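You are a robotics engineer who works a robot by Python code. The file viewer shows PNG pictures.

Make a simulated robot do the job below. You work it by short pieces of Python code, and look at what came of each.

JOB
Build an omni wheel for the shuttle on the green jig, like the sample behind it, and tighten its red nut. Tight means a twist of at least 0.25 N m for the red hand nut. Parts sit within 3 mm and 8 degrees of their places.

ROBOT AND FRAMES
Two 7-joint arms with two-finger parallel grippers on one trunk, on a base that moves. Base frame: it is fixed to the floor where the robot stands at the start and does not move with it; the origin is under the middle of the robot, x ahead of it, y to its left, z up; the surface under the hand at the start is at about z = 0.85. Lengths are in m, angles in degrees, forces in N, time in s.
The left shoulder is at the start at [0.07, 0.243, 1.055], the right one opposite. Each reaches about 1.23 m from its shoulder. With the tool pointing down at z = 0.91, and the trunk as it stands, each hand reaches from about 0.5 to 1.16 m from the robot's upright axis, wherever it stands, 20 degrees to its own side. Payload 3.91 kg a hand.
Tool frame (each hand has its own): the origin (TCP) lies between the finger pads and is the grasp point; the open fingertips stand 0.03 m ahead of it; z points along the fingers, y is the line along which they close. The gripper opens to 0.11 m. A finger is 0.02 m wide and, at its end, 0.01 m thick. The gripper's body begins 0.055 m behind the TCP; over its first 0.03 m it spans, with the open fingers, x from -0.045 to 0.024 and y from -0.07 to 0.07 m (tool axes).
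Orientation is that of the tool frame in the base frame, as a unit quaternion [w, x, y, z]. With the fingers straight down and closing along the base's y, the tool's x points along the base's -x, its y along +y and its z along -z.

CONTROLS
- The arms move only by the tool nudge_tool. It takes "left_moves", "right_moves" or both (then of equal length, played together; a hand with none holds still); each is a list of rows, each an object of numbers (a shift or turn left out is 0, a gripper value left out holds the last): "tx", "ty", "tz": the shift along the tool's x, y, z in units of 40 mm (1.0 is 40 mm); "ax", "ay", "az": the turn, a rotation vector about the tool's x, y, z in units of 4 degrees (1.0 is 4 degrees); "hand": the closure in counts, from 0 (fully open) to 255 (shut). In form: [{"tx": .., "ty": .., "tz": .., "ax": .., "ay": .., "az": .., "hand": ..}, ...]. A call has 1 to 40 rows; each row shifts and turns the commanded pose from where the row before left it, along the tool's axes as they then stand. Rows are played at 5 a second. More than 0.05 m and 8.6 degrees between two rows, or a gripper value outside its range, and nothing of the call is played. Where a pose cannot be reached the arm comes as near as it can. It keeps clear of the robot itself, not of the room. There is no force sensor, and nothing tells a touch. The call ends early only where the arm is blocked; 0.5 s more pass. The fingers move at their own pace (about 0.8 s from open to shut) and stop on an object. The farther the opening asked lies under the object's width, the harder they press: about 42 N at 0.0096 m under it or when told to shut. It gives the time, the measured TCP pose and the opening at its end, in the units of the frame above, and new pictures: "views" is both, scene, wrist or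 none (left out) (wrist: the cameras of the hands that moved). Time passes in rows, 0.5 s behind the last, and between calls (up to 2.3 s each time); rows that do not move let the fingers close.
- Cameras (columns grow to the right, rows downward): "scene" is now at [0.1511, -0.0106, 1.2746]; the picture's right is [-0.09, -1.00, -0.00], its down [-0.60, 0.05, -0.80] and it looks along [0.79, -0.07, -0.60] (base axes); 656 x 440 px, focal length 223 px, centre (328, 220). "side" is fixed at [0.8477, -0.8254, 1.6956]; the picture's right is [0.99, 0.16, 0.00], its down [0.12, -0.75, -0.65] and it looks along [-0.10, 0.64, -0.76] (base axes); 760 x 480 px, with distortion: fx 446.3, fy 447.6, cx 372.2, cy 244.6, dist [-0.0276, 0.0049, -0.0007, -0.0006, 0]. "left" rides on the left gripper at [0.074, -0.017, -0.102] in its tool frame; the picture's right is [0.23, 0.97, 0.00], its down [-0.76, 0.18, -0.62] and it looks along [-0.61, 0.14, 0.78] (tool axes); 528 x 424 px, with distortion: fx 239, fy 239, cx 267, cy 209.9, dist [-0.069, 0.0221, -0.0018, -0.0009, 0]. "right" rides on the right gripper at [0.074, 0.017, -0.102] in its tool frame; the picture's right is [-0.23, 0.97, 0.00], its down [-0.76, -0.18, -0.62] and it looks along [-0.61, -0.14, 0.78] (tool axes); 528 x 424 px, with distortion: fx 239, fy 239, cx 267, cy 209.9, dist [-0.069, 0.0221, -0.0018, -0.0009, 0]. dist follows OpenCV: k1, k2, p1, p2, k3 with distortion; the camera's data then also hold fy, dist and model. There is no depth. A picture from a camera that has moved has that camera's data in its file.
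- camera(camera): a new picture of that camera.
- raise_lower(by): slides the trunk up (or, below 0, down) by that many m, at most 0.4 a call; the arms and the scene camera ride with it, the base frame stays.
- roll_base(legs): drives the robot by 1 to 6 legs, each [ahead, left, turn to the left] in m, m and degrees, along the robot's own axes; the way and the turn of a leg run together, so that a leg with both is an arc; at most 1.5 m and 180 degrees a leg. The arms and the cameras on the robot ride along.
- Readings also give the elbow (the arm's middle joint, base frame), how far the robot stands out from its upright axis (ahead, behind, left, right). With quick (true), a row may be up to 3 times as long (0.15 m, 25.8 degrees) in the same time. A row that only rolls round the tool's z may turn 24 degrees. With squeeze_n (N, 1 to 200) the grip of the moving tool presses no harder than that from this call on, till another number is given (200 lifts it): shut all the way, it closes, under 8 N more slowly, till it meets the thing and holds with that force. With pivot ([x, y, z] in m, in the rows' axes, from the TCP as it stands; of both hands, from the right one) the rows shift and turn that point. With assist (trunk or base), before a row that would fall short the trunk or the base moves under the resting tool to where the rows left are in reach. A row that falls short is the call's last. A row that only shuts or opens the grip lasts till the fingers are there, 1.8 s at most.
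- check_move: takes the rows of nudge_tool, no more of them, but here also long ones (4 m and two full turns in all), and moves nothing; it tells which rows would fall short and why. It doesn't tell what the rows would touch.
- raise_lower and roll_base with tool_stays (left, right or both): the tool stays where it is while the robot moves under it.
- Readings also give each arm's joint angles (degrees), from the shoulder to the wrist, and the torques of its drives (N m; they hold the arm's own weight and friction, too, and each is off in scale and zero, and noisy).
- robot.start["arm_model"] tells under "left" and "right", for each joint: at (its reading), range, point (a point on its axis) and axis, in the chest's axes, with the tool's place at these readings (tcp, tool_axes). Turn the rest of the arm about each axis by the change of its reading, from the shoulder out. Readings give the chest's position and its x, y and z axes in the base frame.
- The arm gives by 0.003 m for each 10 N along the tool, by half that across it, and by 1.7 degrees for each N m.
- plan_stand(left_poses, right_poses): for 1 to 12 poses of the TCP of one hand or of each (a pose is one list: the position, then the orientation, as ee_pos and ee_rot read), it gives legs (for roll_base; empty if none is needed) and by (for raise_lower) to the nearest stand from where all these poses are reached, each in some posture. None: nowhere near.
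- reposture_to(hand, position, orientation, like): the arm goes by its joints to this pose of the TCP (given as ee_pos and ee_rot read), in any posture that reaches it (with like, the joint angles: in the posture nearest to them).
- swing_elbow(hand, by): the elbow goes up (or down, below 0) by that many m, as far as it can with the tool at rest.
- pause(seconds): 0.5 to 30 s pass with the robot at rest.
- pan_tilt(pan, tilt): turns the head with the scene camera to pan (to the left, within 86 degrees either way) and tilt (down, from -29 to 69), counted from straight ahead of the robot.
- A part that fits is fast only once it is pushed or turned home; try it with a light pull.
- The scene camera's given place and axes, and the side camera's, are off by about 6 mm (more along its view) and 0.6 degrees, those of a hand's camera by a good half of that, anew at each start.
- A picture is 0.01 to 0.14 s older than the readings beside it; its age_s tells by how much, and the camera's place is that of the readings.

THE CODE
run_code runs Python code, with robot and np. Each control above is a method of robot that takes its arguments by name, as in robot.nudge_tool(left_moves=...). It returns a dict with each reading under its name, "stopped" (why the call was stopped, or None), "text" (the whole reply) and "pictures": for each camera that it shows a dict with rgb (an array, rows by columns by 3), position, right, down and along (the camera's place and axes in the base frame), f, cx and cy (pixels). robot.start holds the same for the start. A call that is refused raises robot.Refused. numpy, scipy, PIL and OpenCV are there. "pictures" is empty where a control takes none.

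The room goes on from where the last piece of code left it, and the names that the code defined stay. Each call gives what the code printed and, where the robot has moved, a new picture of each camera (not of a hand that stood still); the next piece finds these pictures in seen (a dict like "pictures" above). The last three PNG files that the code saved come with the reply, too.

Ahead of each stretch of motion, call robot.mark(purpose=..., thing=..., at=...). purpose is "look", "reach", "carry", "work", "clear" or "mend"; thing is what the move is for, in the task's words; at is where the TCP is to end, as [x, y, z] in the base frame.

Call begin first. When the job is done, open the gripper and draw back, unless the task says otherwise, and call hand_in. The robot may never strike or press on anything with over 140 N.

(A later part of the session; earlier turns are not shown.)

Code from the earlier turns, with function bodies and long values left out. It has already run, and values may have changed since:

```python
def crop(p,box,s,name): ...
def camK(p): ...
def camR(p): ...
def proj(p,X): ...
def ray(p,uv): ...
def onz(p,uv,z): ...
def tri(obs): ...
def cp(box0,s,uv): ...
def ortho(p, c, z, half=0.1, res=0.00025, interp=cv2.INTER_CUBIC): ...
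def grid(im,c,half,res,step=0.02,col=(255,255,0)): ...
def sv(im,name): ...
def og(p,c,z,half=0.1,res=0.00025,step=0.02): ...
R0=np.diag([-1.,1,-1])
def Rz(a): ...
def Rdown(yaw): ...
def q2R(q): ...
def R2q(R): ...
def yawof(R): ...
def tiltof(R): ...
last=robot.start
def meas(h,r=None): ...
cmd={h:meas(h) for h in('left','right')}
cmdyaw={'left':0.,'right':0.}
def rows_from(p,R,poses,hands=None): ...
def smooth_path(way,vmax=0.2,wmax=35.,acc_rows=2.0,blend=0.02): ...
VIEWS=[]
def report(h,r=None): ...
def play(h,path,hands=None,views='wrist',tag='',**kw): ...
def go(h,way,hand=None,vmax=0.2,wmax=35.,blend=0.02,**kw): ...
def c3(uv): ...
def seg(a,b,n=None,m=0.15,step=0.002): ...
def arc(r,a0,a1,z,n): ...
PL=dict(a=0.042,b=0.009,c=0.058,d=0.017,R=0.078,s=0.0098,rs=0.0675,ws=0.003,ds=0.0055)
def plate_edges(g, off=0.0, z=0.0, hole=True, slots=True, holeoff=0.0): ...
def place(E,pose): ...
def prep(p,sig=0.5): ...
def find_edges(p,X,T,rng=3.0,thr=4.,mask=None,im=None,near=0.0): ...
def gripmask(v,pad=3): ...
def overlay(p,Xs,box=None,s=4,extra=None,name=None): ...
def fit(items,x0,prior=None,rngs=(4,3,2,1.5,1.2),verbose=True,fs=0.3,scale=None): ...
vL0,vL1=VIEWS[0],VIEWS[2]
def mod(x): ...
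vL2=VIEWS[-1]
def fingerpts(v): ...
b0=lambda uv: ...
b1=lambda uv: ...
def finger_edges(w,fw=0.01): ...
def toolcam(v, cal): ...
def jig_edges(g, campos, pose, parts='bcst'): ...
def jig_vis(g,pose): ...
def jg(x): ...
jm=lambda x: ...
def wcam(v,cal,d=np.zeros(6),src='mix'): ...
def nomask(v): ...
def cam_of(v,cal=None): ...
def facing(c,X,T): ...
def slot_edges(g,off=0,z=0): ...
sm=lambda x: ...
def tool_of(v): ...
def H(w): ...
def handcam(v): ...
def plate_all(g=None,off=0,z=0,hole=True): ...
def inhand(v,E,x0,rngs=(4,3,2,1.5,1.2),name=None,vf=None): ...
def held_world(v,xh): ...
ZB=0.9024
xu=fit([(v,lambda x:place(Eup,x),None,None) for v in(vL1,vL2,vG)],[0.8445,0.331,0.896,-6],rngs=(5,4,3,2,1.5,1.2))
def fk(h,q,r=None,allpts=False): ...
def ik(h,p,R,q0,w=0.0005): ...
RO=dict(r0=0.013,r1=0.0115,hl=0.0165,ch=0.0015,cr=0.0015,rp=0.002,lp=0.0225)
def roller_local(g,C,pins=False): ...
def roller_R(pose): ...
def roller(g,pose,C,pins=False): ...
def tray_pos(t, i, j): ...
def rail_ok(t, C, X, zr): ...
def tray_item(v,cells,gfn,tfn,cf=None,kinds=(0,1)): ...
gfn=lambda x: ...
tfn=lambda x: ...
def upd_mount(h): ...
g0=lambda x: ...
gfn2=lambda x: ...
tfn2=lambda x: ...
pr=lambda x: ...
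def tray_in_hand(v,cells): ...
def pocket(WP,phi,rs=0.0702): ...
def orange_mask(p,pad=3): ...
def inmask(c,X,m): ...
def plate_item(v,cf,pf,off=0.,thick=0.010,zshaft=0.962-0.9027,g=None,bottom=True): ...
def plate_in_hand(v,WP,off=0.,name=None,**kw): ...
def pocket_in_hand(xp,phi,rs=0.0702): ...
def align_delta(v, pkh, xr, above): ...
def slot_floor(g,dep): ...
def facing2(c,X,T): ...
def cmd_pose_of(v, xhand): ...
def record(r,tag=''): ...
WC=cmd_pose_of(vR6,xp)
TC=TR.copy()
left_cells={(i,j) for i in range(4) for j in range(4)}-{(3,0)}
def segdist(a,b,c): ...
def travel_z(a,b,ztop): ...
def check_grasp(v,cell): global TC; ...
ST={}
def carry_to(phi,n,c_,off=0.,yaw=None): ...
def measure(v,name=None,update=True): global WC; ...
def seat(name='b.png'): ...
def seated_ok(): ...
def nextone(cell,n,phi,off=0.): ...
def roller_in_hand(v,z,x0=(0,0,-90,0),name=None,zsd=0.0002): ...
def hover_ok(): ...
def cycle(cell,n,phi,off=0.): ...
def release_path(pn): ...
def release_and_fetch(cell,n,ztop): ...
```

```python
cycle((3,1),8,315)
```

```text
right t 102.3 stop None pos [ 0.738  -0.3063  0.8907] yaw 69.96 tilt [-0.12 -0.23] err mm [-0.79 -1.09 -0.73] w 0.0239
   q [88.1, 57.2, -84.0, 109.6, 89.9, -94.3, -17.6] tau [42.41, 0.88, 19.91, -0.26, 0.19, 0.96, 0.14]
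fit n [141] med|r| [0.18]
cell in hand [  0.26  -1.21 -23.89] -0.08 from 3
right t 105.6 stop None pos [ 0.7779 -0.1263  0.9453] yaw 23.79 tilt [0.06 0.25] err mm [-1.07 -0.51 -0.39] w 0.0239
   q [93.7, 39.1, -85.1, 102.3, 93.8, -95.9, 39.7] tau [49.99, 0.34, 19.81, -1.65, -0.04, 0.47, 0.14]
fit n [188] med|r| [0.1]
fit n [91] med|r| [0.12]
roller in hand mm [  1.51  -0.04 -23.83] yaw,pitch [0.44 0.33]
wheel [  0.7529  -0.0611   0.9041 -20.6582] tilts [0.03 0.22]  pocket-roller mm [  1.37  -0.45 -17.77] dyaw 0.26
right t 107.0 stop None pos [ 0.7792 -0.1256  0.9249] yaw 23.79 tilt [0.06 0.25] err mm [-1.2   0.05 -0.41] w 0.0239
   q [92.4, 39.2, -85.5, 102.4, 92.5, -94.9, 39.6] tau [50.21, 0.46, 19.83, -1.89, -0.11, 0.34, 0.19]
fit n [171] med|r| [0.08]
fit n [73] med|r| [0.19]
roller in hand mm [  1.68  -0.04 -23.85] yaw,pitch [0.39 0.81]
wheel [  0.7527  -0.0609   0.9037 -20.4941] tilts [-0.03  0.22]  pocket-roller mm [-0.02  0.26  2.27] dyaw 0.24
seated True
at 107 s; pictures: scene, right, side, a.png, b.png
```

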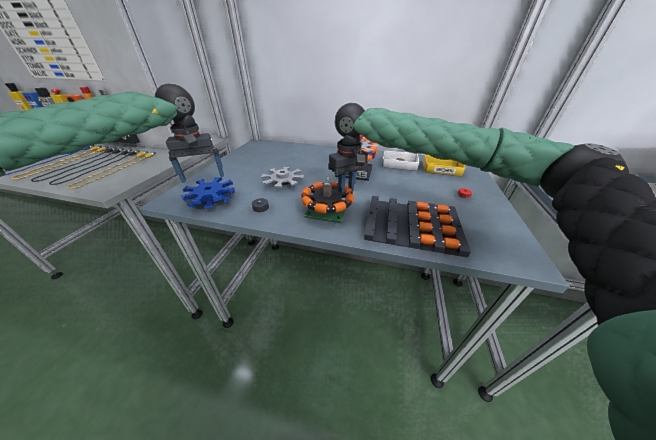

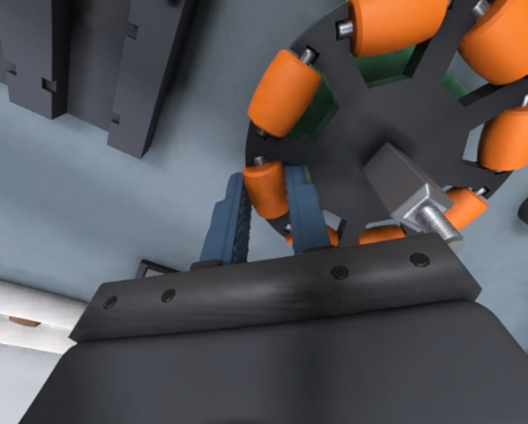

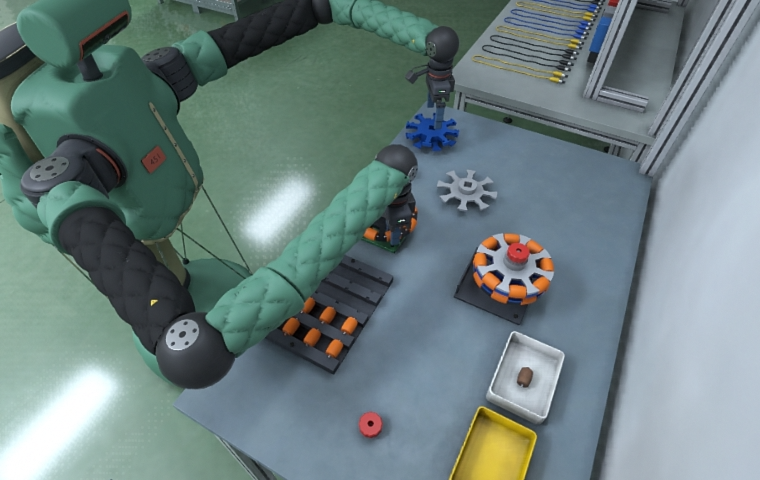

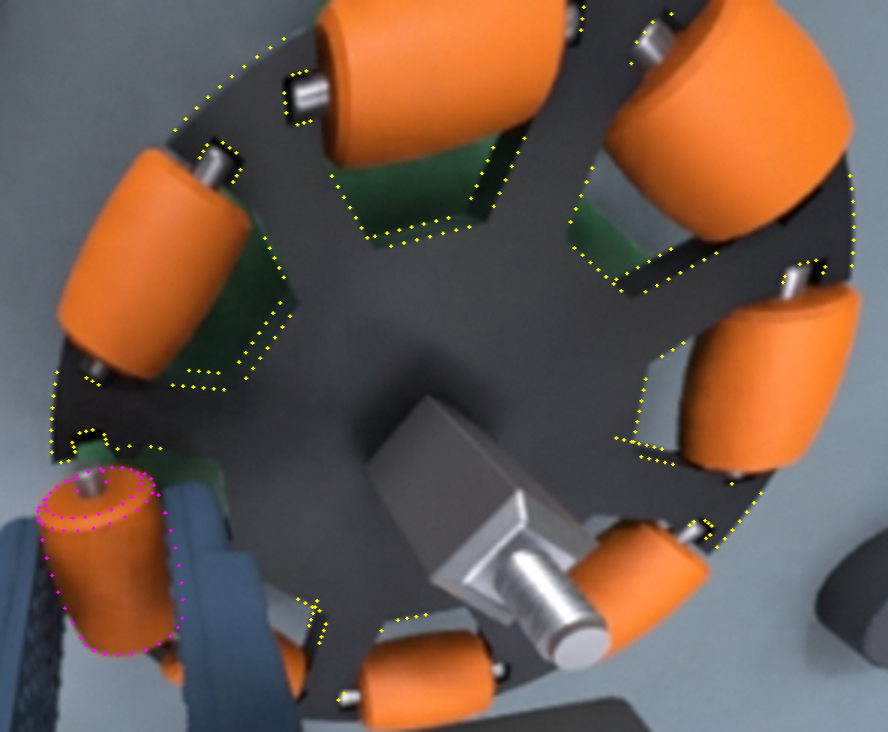

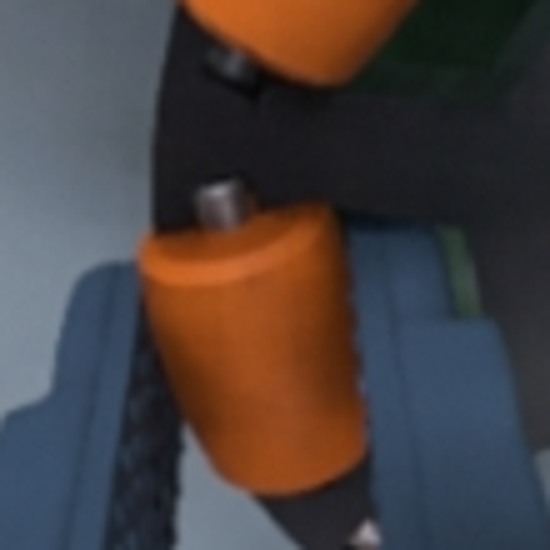

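```python
p0,y0,path,hands=release_path(8)
robot.mark(purpose='clear',thing='roller 8',at=[float(p0[0]),float(p0[1]),0.985])
pp=smooth_path([(p0,y0),(np.r_[p0[:2],0.985],y0)],vmax=0.15,acc_rows=3)
path+=pp; hands+=[None]*len(pp); k=next(i for i,q in enumerate(path) if q[0][2]>p0[2]+0.022); hands[min(k+1,len(hands)-1)]=H(0.037)
play('right',path,hands,tag='row 1 done'); vRow1=VIEWS[-1]
def wheel_check(v,WCx,off,name=None):
    hc=handcam(v); p,R=v['cmd']; Mh=R@R0
    x0=np.r_[Mh.T@(WCx[:3]-p),WCx[3]-yawof(R),0,0]
    it=plate_item(v,lambda x:hc,lambda x:x,off,zshaft=0.962-WCx[2])
    xp=fit([it],x0,prior=lambda x:[x[4]/0.5,x[5]/0.5],rngs=(5,4,3,2,1.5,1.2))
    pt,Rt=tool_of(v); print('wheel',pt+Rt@R0@xp[:3],xp[3]+yawof(Rt),xp[4:])
    Es=[]
    for k in range(8):
        phi=off+45*k; c=place((np.array([[PL['rs']*np.cos(np.radians(phi)),PL['rs']*np.sin(np.radians(phi)),-0.003]]),np.zeros((1,3))),xp)[0][0]
        E=roller(RO,np.r_[c,xp[3]+phi],hc['position'],True); Es.append(E[0][E[2]&(E[3]!=1)])
    if name: overlay(hc,[np.vstack(Es)],s=4,name=name)
    return xp
xp=wheel_check(vRow1,WC,0,'a.png')
yaw=TC[3]+90; tg=tray_pos(TC,3,2)+[0,0,0.0252+0.028]
robot.mark(purpose='reach',thing='roller 9',at=[float(a) for a in tg])
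go('right',[(np.r_[tg[:2],0.965],yaw),(tg,yaw)],blend=0.035,vmax=0.22,wmax=40,tag='over roller 9'); vR9=VIEWS[-1]
```

```text
right t 109.5 stop None pos [ 0.7805 -0.1276  0.9844] yaw 23.79 tilt [ 0.02 -0.11] err mm [-1.28 -2.13 -0.6 ] w 0.037
   q [95.5, 38.6, -83.6, 101.0, 95.6, -98.5, 39.2] tau [50.72, -0.23, 19.87, -2.32, 0.05, 0.38, 0.19]
fit n [184] med|r| [0.14]
wheel [ 0.751  -0.0615  0.9025] -20.536697215413948 [0.0481 0.0205]
right t 112.4 stop None pos [ 0.7199 -0.361   0.9194] yaw 70.46 tilt [0.03 0.16] err mm [ 0.67  0.81 -0.95] w 0.037
   q [89.9, 62.7, -82.8, 110.7, 92.1, -96.2, -22.2] tau [39.32, 1.84, 19.41, -1.11, -0.02, 0.32, 0.19]
at 112 s; pictures: scene, right, side, a.png
```

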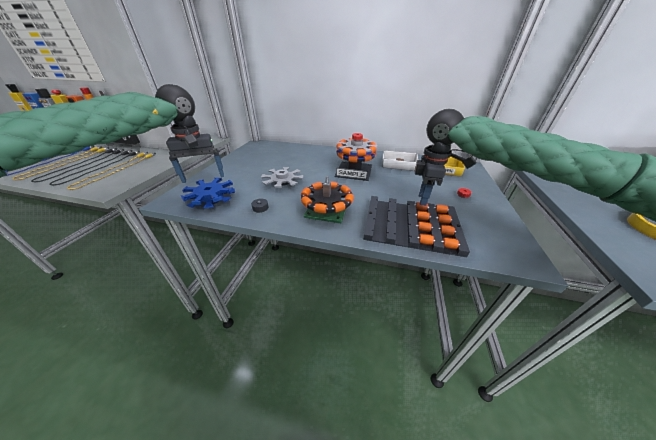

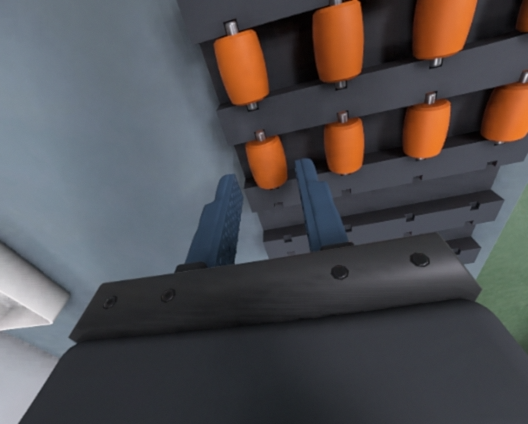

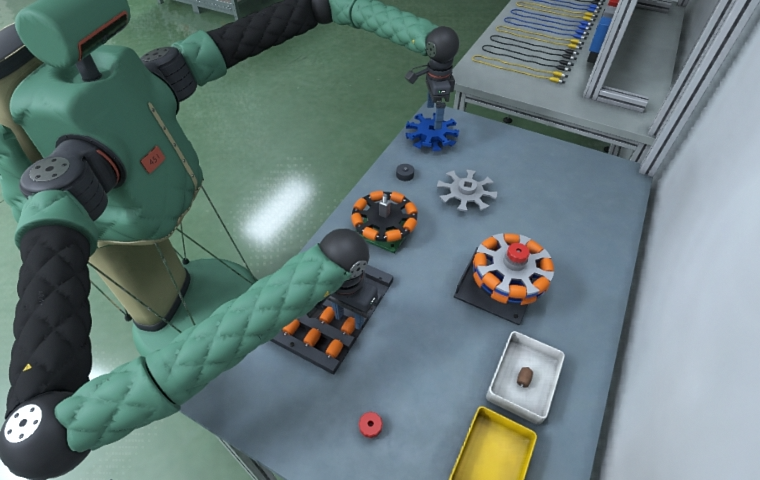

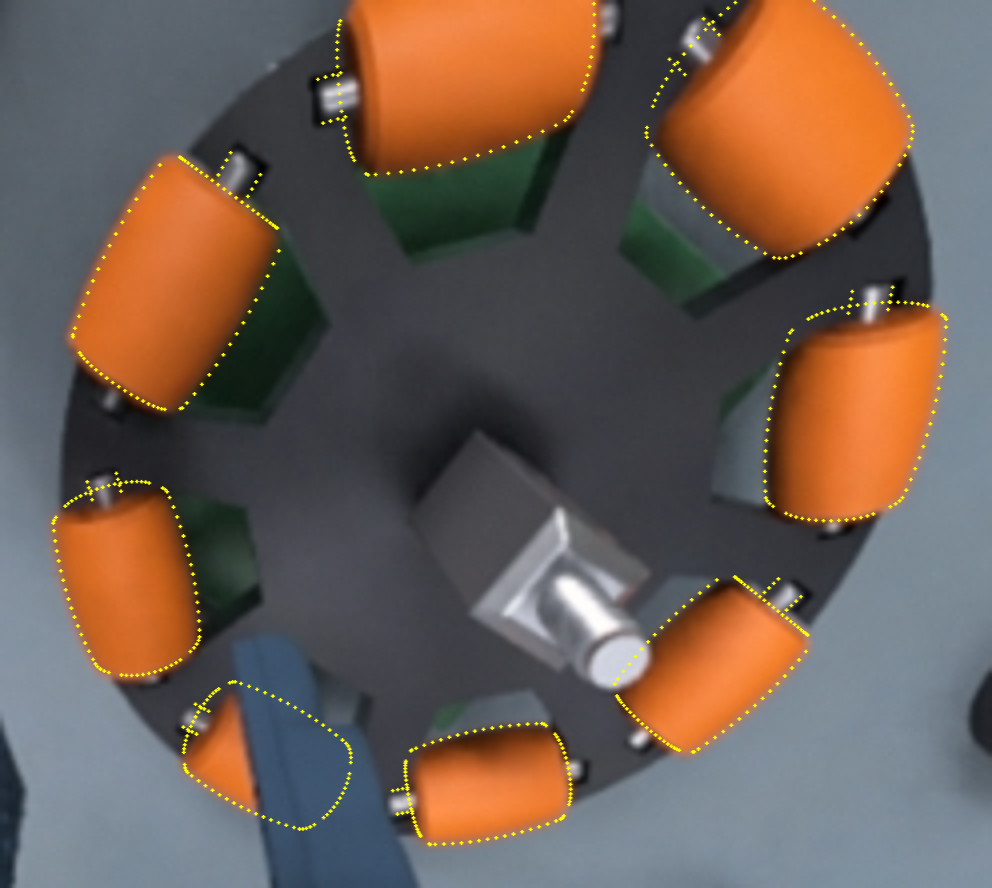

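```python
def snap(h,tag=''):
    r=robot.camera(camera=h); pos,R=meas(h)
    v=dict(h=h,p=r['pictures'][h],pos=pos,R=R,tag=tag,w=last[h+'_grip_width'],cmd=cmd[h]); VIEWS.append(v); return v
vB2=snap('left'); report('left')
Eup=plate_all(off=22.5)
p,R=tool_of(vB2)
xb2=inhand(vB2,Eup,np.r_[(R@R0).T@(xu[:3]-p),xu[3]-yawof(R),0,0],rngs=(5,4,3,2,1.5,1.2)); print(held_world(vB2,xb2))
hc=handcam(vB2)
def lowtips(z):
    g=PL; d,Rr_=g['d'],g['R']; e=np.sqrt(Rr_**2-d*d); al=np.degrees(np.arcsin(d/Rr_)); E=[]
    for k in range(8):
        M=Rz(45*k)
        for p_,t_ in(arc(Rr_,al+3,45-al-3,z,8),seg((e,-d,z),(g['c'],-d,z),6),seg((g['c'],d,z),(e,d,z),6)): E.append((p_@M.T,t_@M.T))
    return np.vstack([e[0] for e in E]),np.vstack([e[1] for e in E])
hB1=handcam(vL2); 
zl=fit([(vB2,lambda x:place(lowtips(x[0]),xb2),lambda x:hc,lambda c,X,T:~facing(c,X,T))],[-0.02],rngs=(2,1.5,1)); print('lower top',zl)
zl2=fit([(vL2,lambda x:place(lowtips(x[0]),xu),None,facing2)],[-0.025],rngs=(1.5,1)); print('lower bottom',zl2)
overlay(hc,[place(Eup,xb2)[0],place(lowtips(zl[0]),xb2)[0]],s=4,name='a.png')
overlay(cam_of(vL2),[place(Eup,xu)[0],place(lowtips(zl[0]),xu)[0],place(lowtips(zl2[0]),xu)[0]],s=6,name='b.png');
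```

```text
left t 112.4 stop None pos [0.8423 0.3314 0.9624] yaw 15.17 tilt [-0.08 -0.24] err mm [-0.7  2.4  0.4] w 0.1018
   q [100.2, 50.6, -93.1, 92.4, -83.5, 94.0, -123.0] tau [41.13, -3.86, 24.78, 0.76, 0.77, 0.57, 0.01]
fit n [433] med|r| [0.07]
in hand mm [  0.27  -0.28 -68.52] yaw,tilts [-22.46   0.26  -0.19]
(array([0.8427, 0.3303, 0.8933]), np.float64(-7.3257053563352805))
fit n [109] med|r| [0.07]
lower top [-0.0205]
fit n [20] med|r| [0.14]
lower bottom [-0.0251]
at 112 s; pictures: a.png, b.png
```

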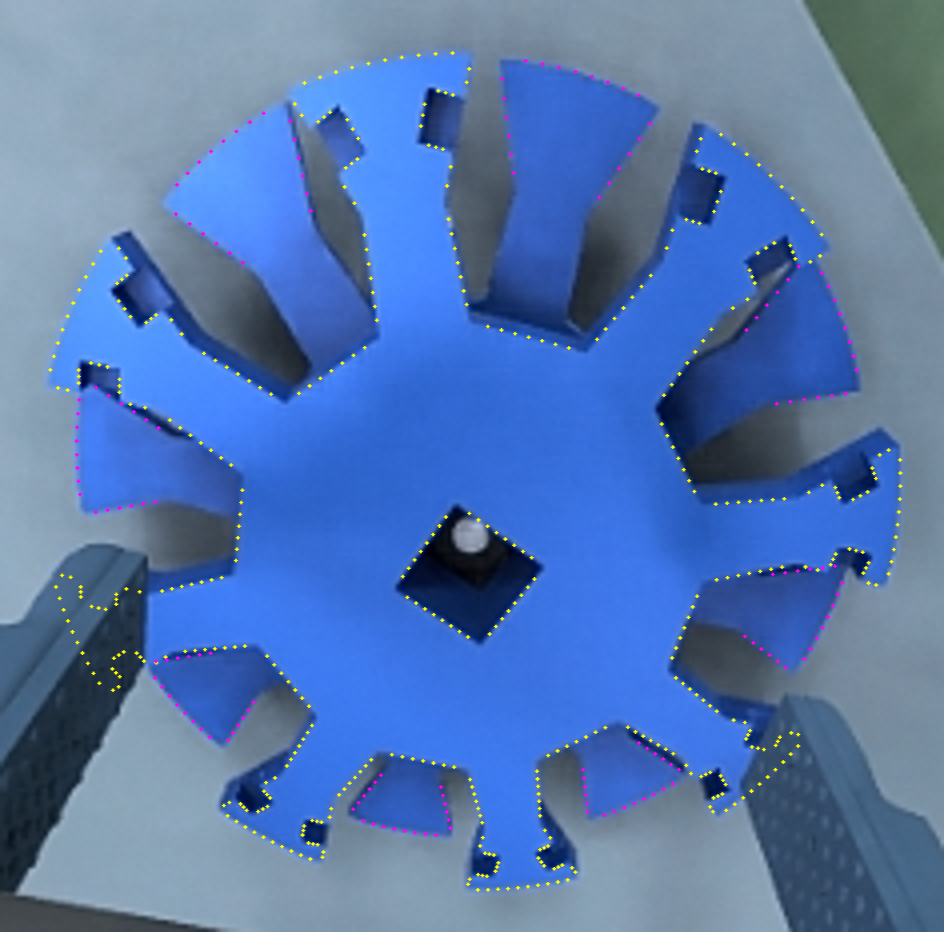

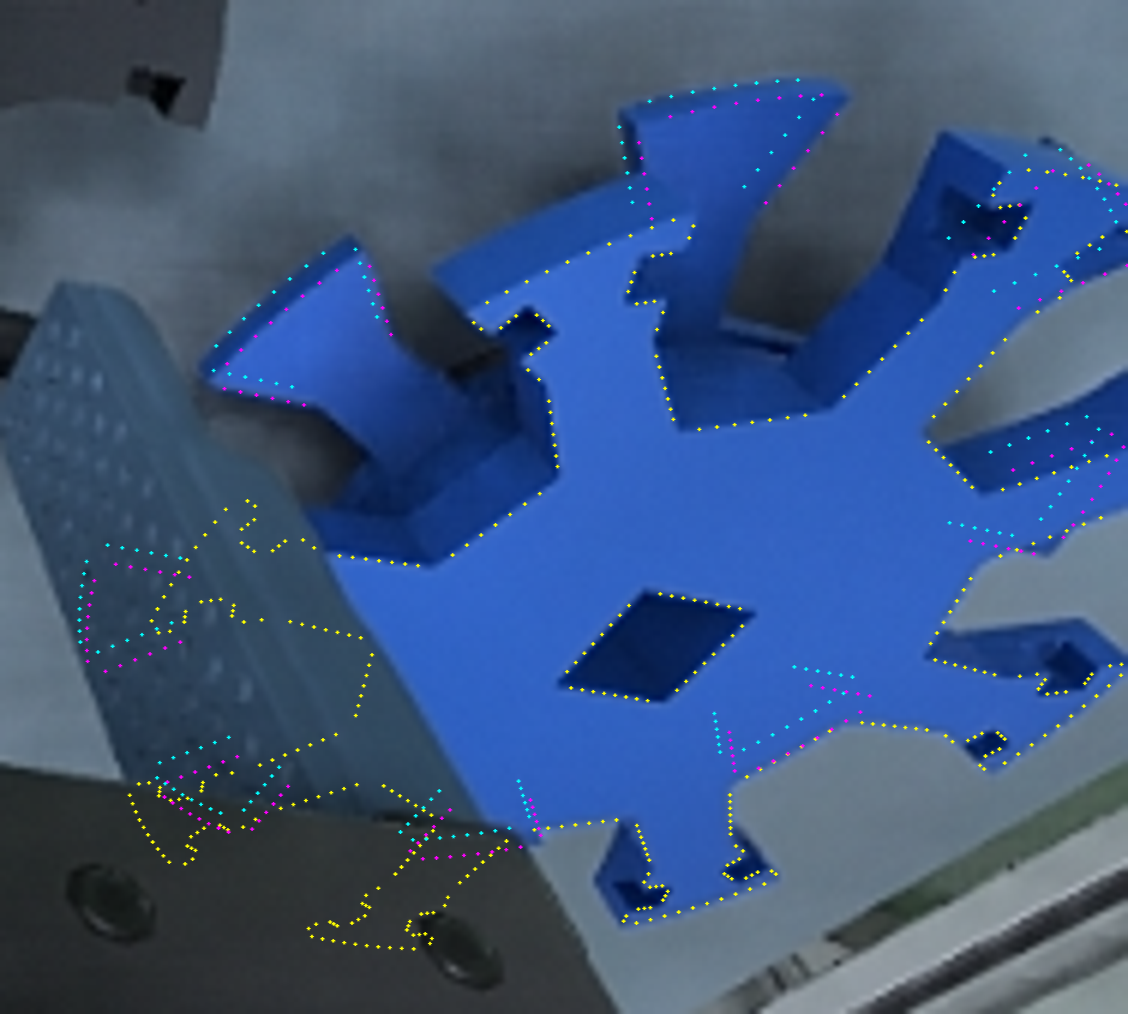

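```python
Mh=cmd['left'][1]@R0
d=Mh@(xb2[:3]-np.array([0.0006,0.00035,-0.017])); print(d)
p0=cmd['left'][0]; y0=cmdyaw['left']
robot.mark(purpose='reach',thing='blue plate',at=[float(a) for a in p0+d])
path=smooth_path([(p0,y0),(p0+d,y0)],vmax=0.08); hands=[None]*len(path)+[None,255]; path+=[path[-1]]*2
r=play('left',path,hands,tag='grip blue',squeeze_n=40); vGb=VIEWS[-1]
xh=inhand(vGb,Eup,[0.0006,0.0003,-0.017,-22.5,0,0]); print(held_world(vGb,xh))
```

```text
[-0.0002 -0.0007 -0.0515]
left t 114.8 stop None pos [0.8429 0.3303 0.9105] yaw 15.17 tilt [-0.2  -0.26] err mm [0.06 2.   0.02] w 0.0877
   q [96.8, 50.9, -93.8, 93.2, -85.7, 90.8, -122.7] tau [41.85, -3.84, 23.84, 0.79, 0.85, 1.04, 0.04]
fit n [266] med|r| [0.08]
in hand mm [  1.33   0.34 -16.87] yaw,tilts [-22.35   0.25  -0.24]
(array([0.8439, 0.3309, 0.8939]), np.float64(-7.20549867015133))
at 115 s; pictures: scene, left, side
```

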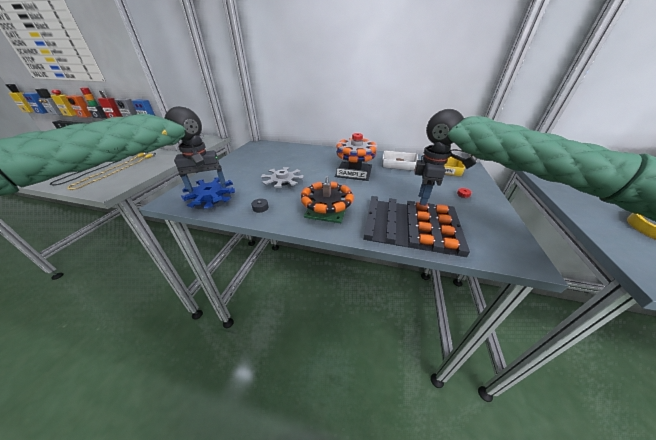

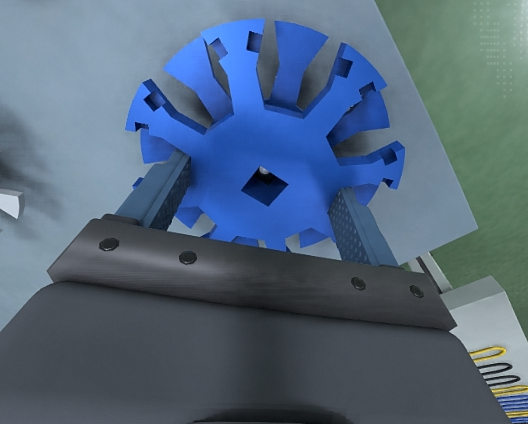

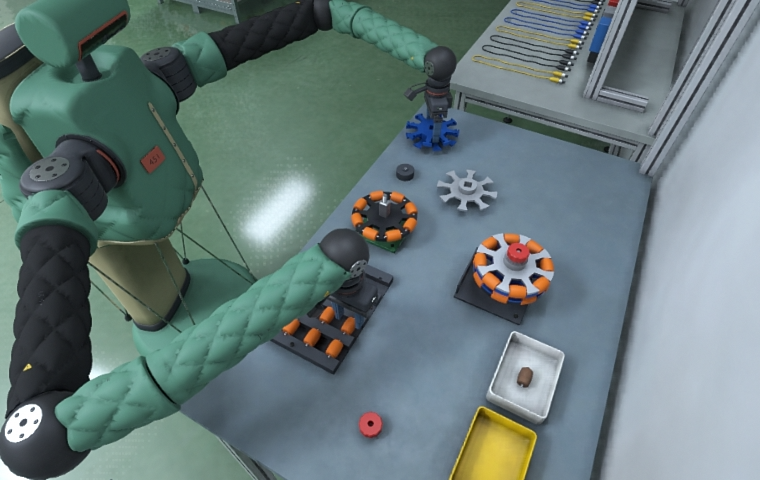

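```python
robot.mark(purpose='carry',thing='blue plate',at=[0.751,-0.063,0.944])
p0=cmd['left'][0]; y0=cmdyaw['left']; tg=np.array([0.7513,-0.0641,0.9925])
path=smooth_path([(p0,y0),(np.r_[p0[:2],1.015],y0),(np.r_[tg[:2],1.034],2.15),(tg+[0,0,0.024],2.15)],blend=[0.07,0.012],acc_rows=3)
r=play('left',path,None,tag='blue over stud'); v=VIEWS[-1]
xh=inhand(v,Eup,xh); pw,yw=held_world(v,xh); print(pw,yw)
```

```text
left t 118.5 stop None pos [ 0.7499 -0.063   1.0175] yaw 2.18 tilt [ 0.   -0.23] err mm [-1.4  1.1  1. ] w 0.0877
   q [102.8, 22.0, -89.0, 96.2, -78.1, 94.0, -103.0] tau [51.2, -0.1, 27.23, -1.57, 0.79, 0.66, 0.11]
fit n [267] med|r| [0.08]
in hand mm [  1.32   0.34 -16.84] yaw,tilts [-22.34   0.24  -0.25]
[ 0.7524 -0.0626  1.0001] -20.131513517943894
at 118 s; pictures: scene, left, side
```

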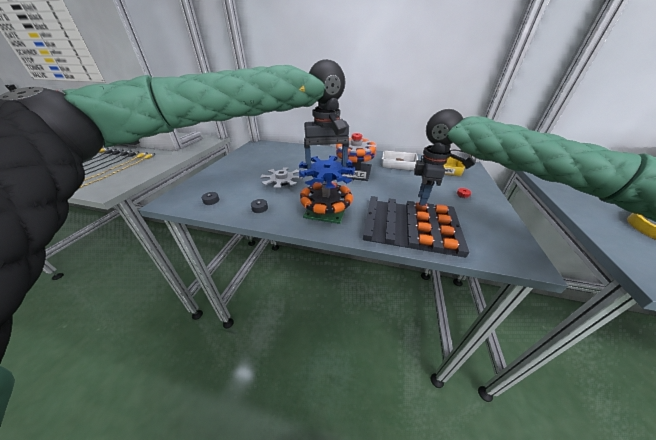

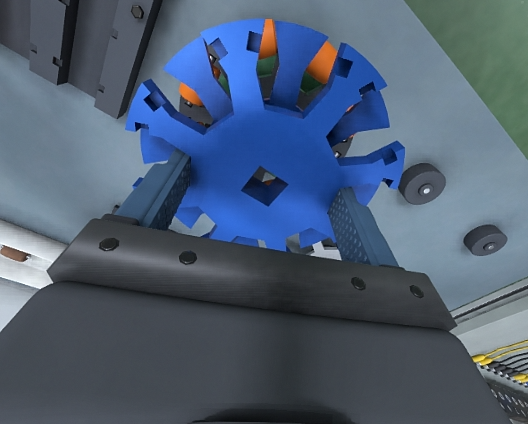

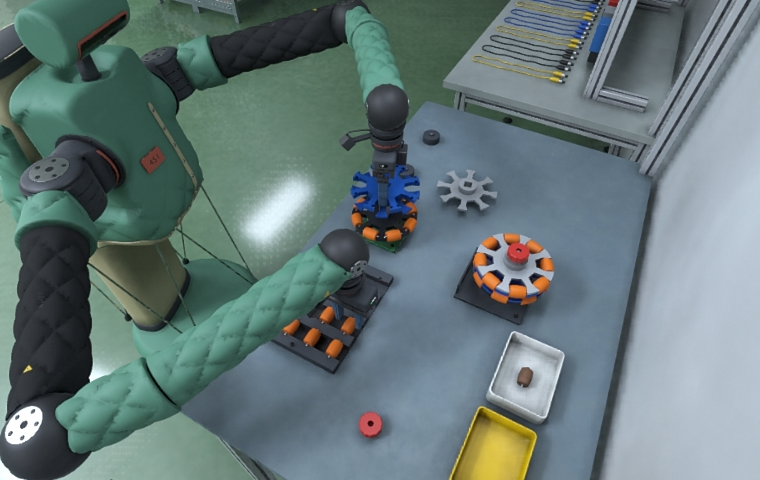

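```python
p0=cmd['left'][0]; y0=cmdyaw['left']
r=go('left',[(p0+[0,0,-0.0265],y0)],vmax=0.06,tag='blue on stud'); v=VIEWS[-1]
xh=inhand(v,Eup,xh); pw,yw=held_world(v,xh); print(pw,yw)
# where the stud's top should show if centred in the hole
hc=handcam(v); zst=0.9655-tool_of(v)[0][2]
C_=arc(0.0043,0,350,zst,36)[0]+[xh[0],xh[1],0]
overlay(hc,[C_,place(Eup,xh)[0]],box=(230,150,300,215),s=13,name='a.png');
```

```text
left t 119.8 stop None pos [ 0.7515 -0.0631  0.9906] yaw 2.18 tilt [ 0.   -0.11] err mm [0.2 1.  0.6] w 0.0877
   q [101.2, 22.3, -89.8, 97.0, -79.7, 92.7, -102.8] tau [51.17, 0.66, 28.14, -0.32, 0.9, 0.5, -0.09]
fit n [269] med|r| [0.08]
in hand mm [  1.32   0.33 -16.85] yaw,tilts [-22.34   0.23  -0.24]
[ 0.7531 -0.0627  0.9732] -20.15005336549612
at 120 s; pictures: scene, left, side, a.png
```

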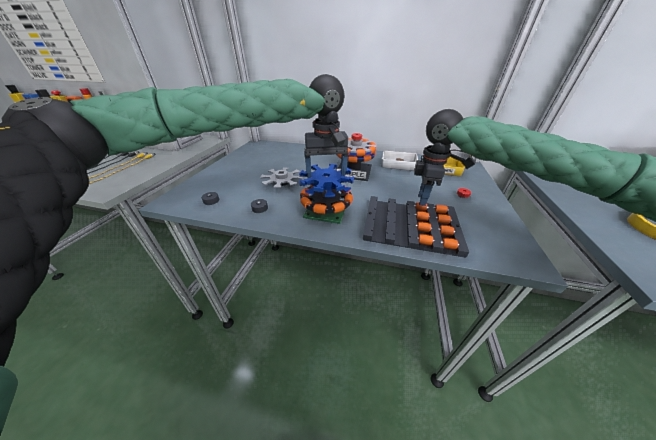

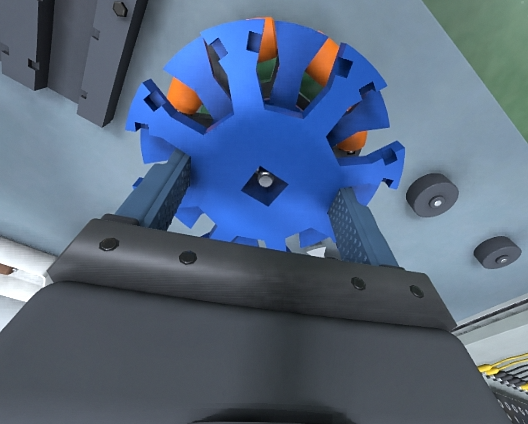

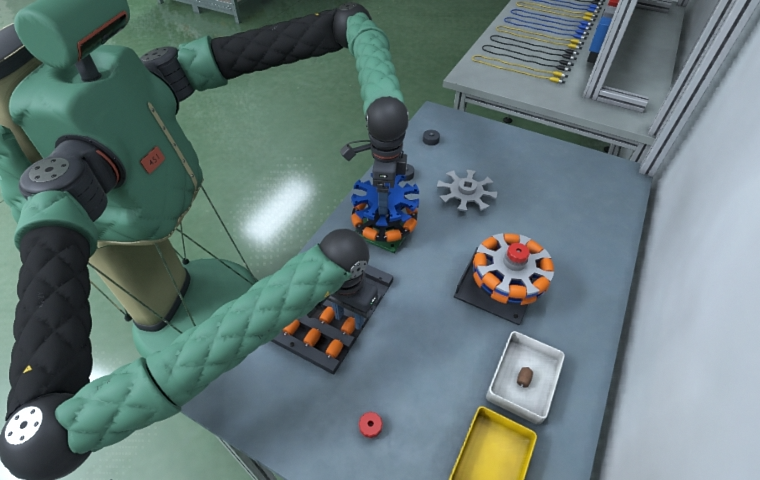

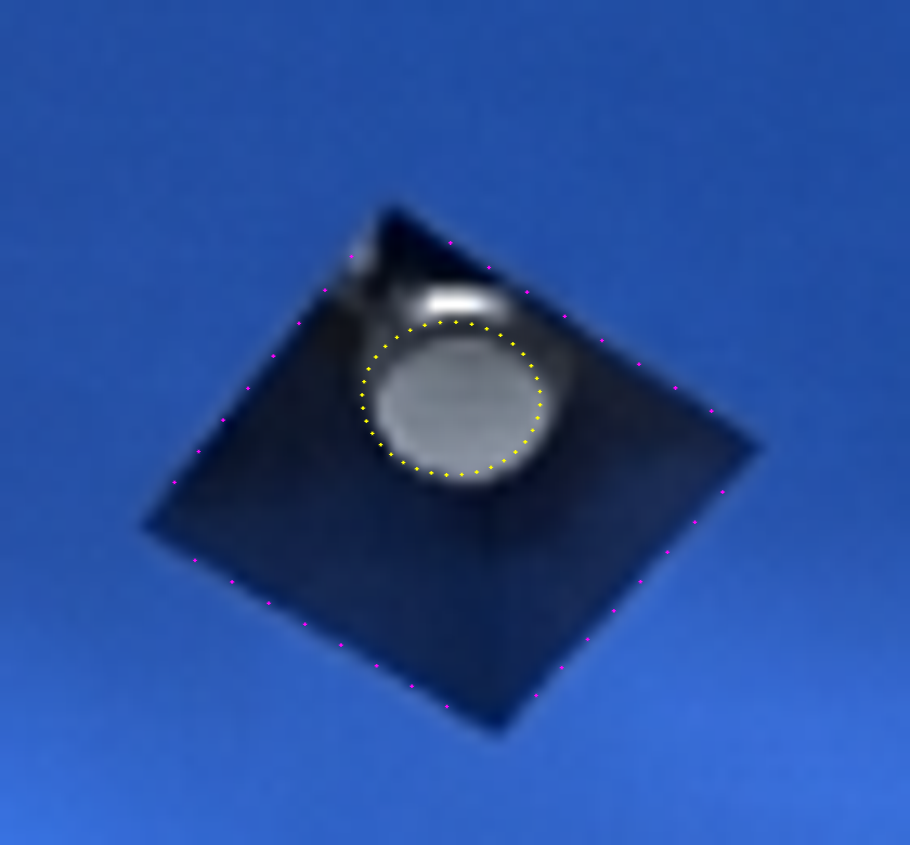

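```python
p0=cmd['left'][0]; y0=cmdyaw['left']; d=np.array([0.0,0.0006,0])
r=go('left',[(p0+d+[0,0,-0.002],y0),(p0+d+[0,0,-0.035],y0)],vmax=0.04,blend=0.0015,tag='blue down'); v=VIEWS[-1]
xh=inhand(v,Eup,xh); pw,yw=held_world(v,xh); print(pw,yw)
hc=handcam(v); zb=ZB-tool_of(v)[0][2]
Es=[]
for k in range(8):
    phi=xh[3]+45*k; c=np.r_[xh[:2]+PL['rs']*np.array([np.cos(np.radians(phi)),np.sin(np.radians(phi))]),zb-0.003]
    E=roller(RO,np.r_[c,phi],hc['position'],True); Es.append(E[0][E[2]&(E[3]!=1)])
overlay(hc,[np.vstack(Es),place(plate_edges(PL,hole=False),[xh[0],xh[1],zb,xh[3]])[0]],box=(120,5,410,190),s=5,name='a.png');
```

```text
left t 121.4 stop None pos [ 0.7514 -0.0638  0.9557] yaw 2.18 tilt [ 0.   -0.11] err mm [ 0.1 -0.3  0.7] w 0.0877
   q [99.4, 22.5, -91.5, 98.0, -81.6, 90.5, -102.4] tau [50.04, 1.28, 27.66, -0.9, 0.52, 0.35, -0.05]
fit n [259] med|r| [0.08]
in hand mm [  1.32   0.34 -16.82] yaw,tilts [-22.33   0.25  -0.29]
[ 0.7525 -0.0623  0.9387] -20.11803320995777
at 121 s; pictures: scene, left, side, a.png
```

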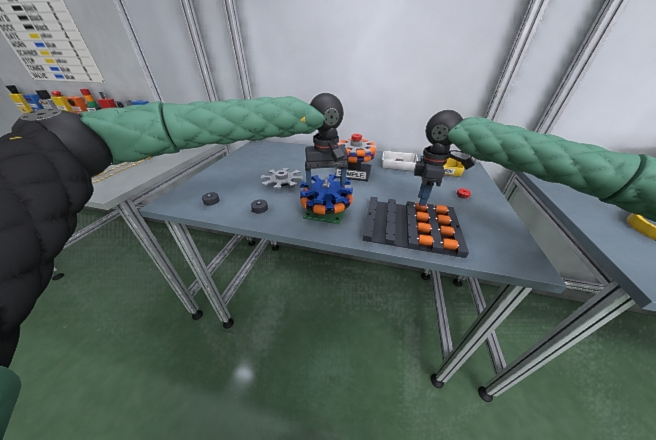

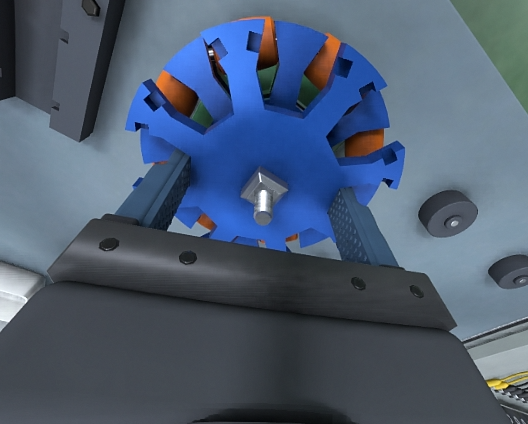

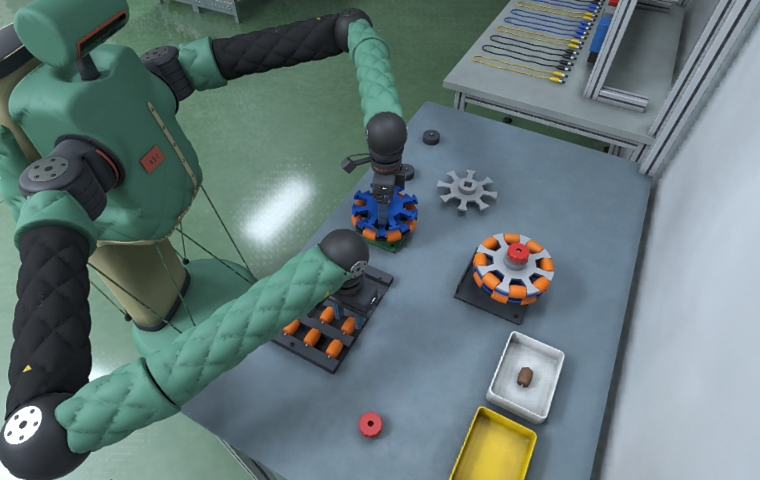

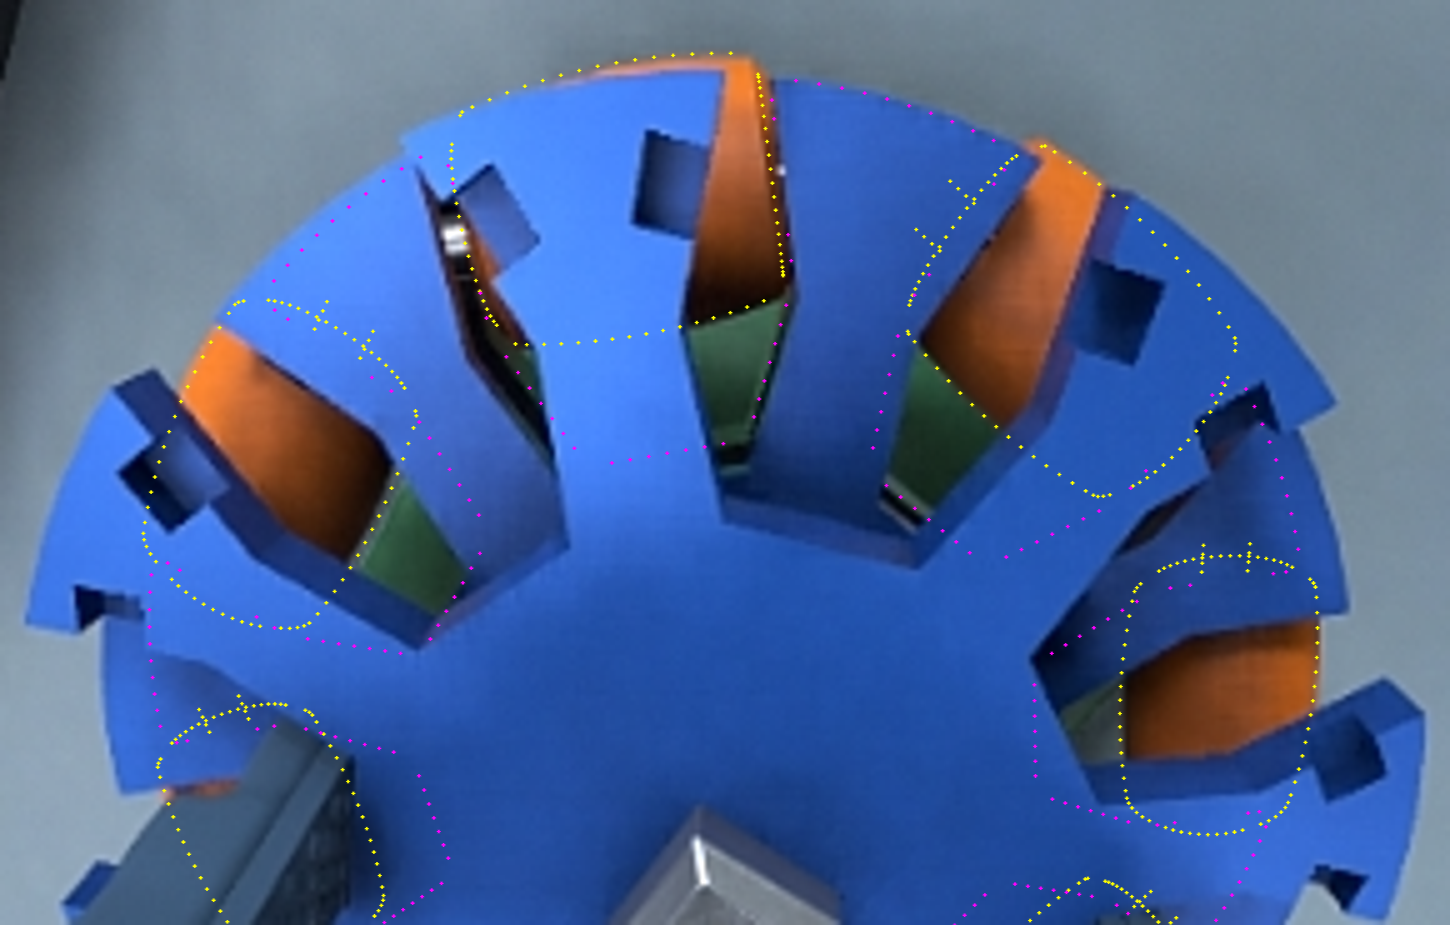

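```python
p0=cmd['left'][0]; y0=cmdyaw['left']
r=go('left',[(p0+[0,0,-0.015],y0)],vmax=0.025,tag='blue seat'); v=VIEWS[-1]
xh=inhand(v,Eup,xh); pw,yw=held_world(v,xh); print(pw,yw,'above black top',pw[2]-ZB)
crop(v['p'],(120,5,410,260),4,'a.png')
```

```text
left t 122.8 stop None pos [ 0.7508 -0.0625  0.9455] yaw 2.18 tilt [-0.11 -0.23] err mm [-0.5  1.   5.5] w 0.0877
   q [98.7, 22.5, -91.7, 97.9, -82.1, 90.1, -102.5] tau [40.47, -0.87, 22.15, -0.64, 0.35, 0.31, -0.05]
fit n [257] med|r| [0.09]
in hand mm [  1.32   0.34 -16.83] yaw,tilts [-22.33   0.24  -0.25]
[ 0.7521 -0.0622  0.9286] -20.15756386978185 above black top 0.026228914664477188
at 123 s; pictures: scene, left, side, a.png
```

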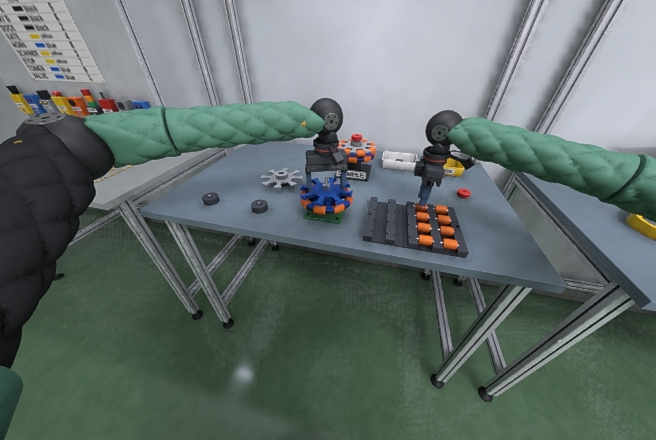

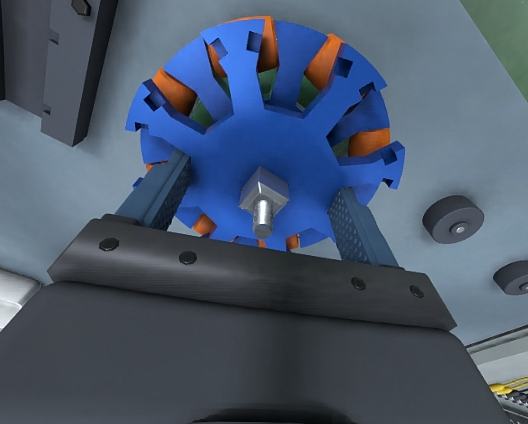

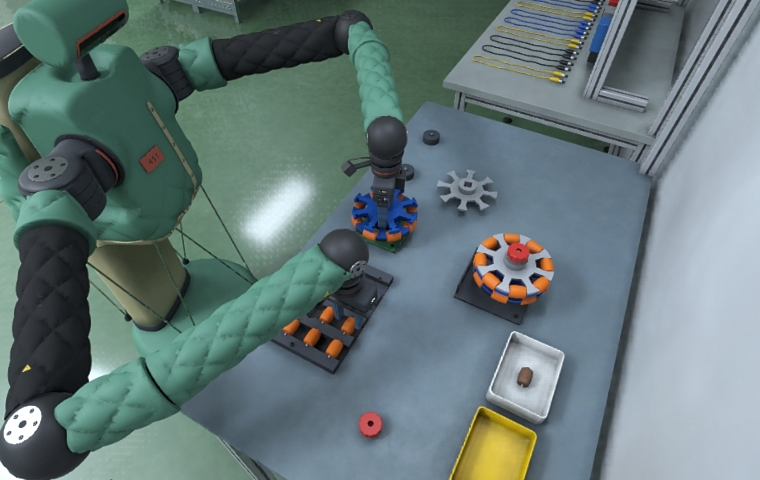

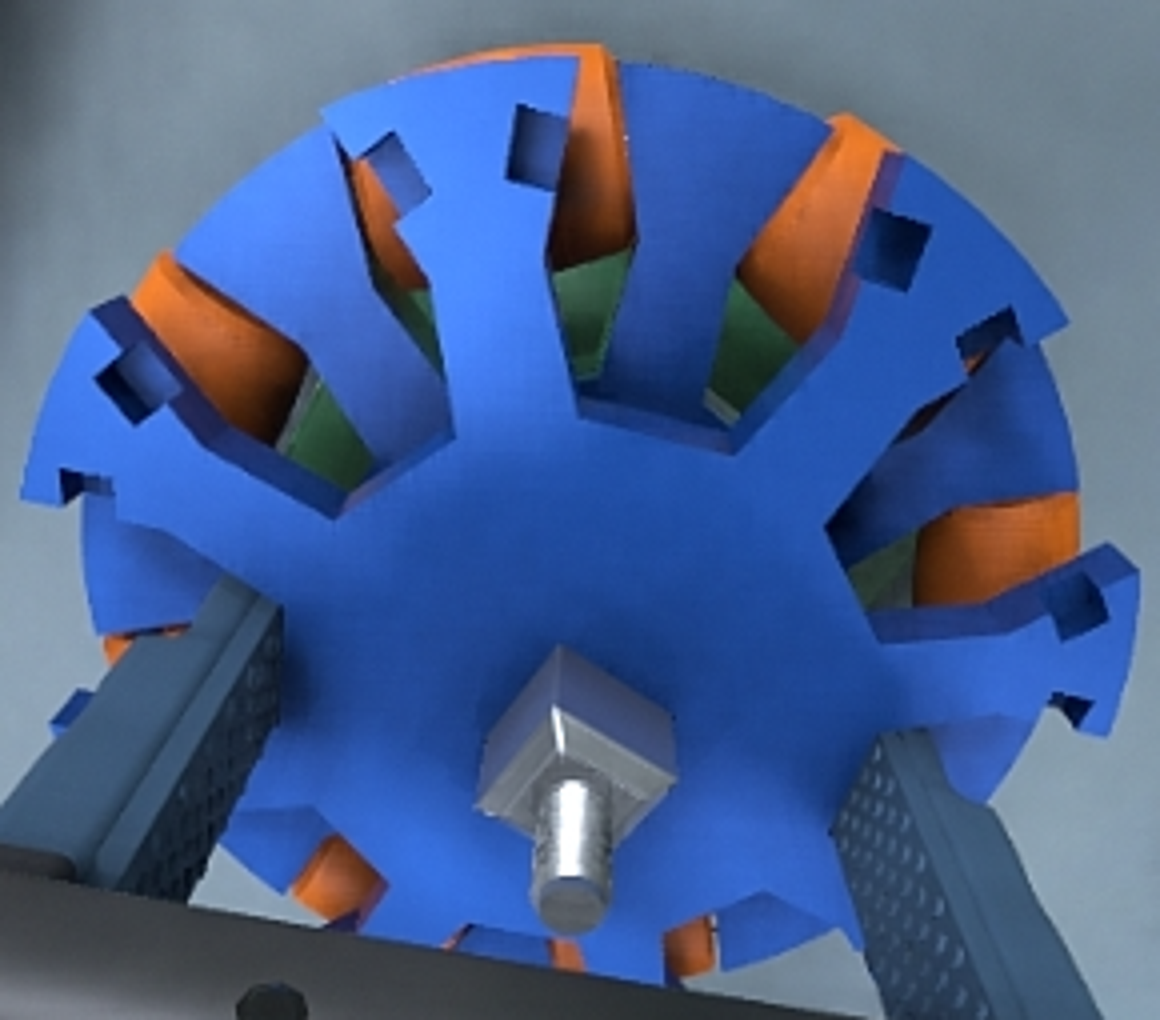

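```python
ZBL=0.9282
vg=[v for v in VIEWS if v['tag']=='roller 2 hover'][0]
def grey_edges(zb,rb,hole=True):
    a=plate_edges(PL,0,0,hole=False,slots=False); b=arc(rb,0,354,zb,60); E=[a,b]
    for k in range(4):
        M=Rz(22.5+90*k); s=PL['s']; p_,t_=seg((s,s,zb),(s,-s,zb),8); E.append((p_@M.T,t_@M.T))
    return np.vstack([e[0] for e in E]),np.vstack([e[1] for e in E])
sv(np.hstack([og(cam_of(vL0),(0.955,0.094),0.874,0.1,0.0003),og(cam_of(vg),(0.955,0.094),0.874,0.1,0.0003)]),'a.png')
print(tri([(cam_of(vL0),cp((190,110),5,(225,578))),(cam_of(vg),(101,248))]))
```

```text
(array([0.9549, 0.0941, 0.8909]), [array([ 0. , -0.2]), array([-0.6,  0.3])])
at 123 s; pictures: a.png
```

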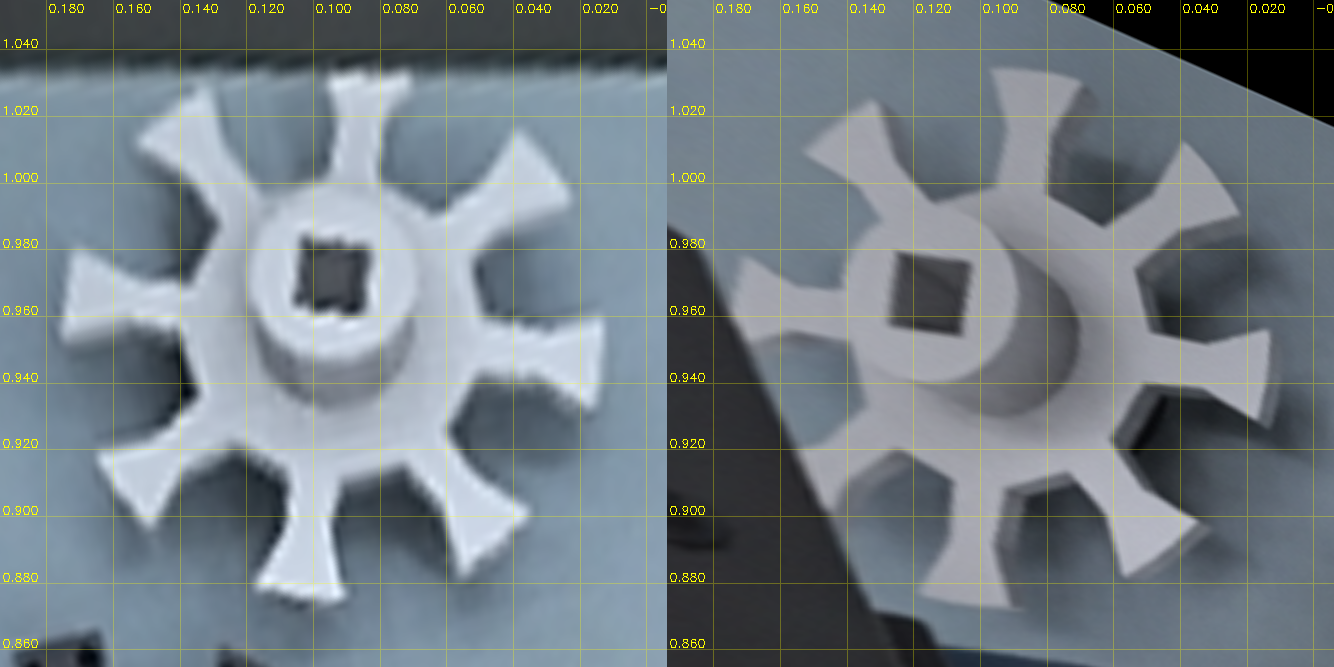

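```python
robot.mark(purpose='clear',thing='blue plate',at=[0.954,0.093,0.95])
p0=cmd['left'][0]; y0=cmdyaw['left']
path=[(p0+[0,0,0.004],y0),(p0+[0,0,0.004],y0)]; hands=[None,H(0.100)]
pp=smooth_path([path[-1],(np.r_[p0[:2],1.035],y0),(np.array([0.94,0.083,1.02]),3),(np.array([0.9545,0.0925,0.952]),3)],blend=[0.022,0.05],acc_rows=3)
path+=pp; hands+=[None]*len(pp); hands[-6]=H(0.066)
r=play('left',path,hands,tag='over grey'); vY1=VIEWS[-1]
```

```text
left t 126.5 stop None pos [0.9544 0.0949 0.9528] yaw 3.21 tilt [-0.34 -0.24] err mm [-0.1  2.4  0.8] w 0.0657
   q [97.4, 24.6, -91.9, 71.0, -84.0, 92.8, -130.3] tau [54.03, -0.89, 24.22, 0.41, 0.76, 0.47, 0.0]
at 126 s; pictures: scene, left, side
```

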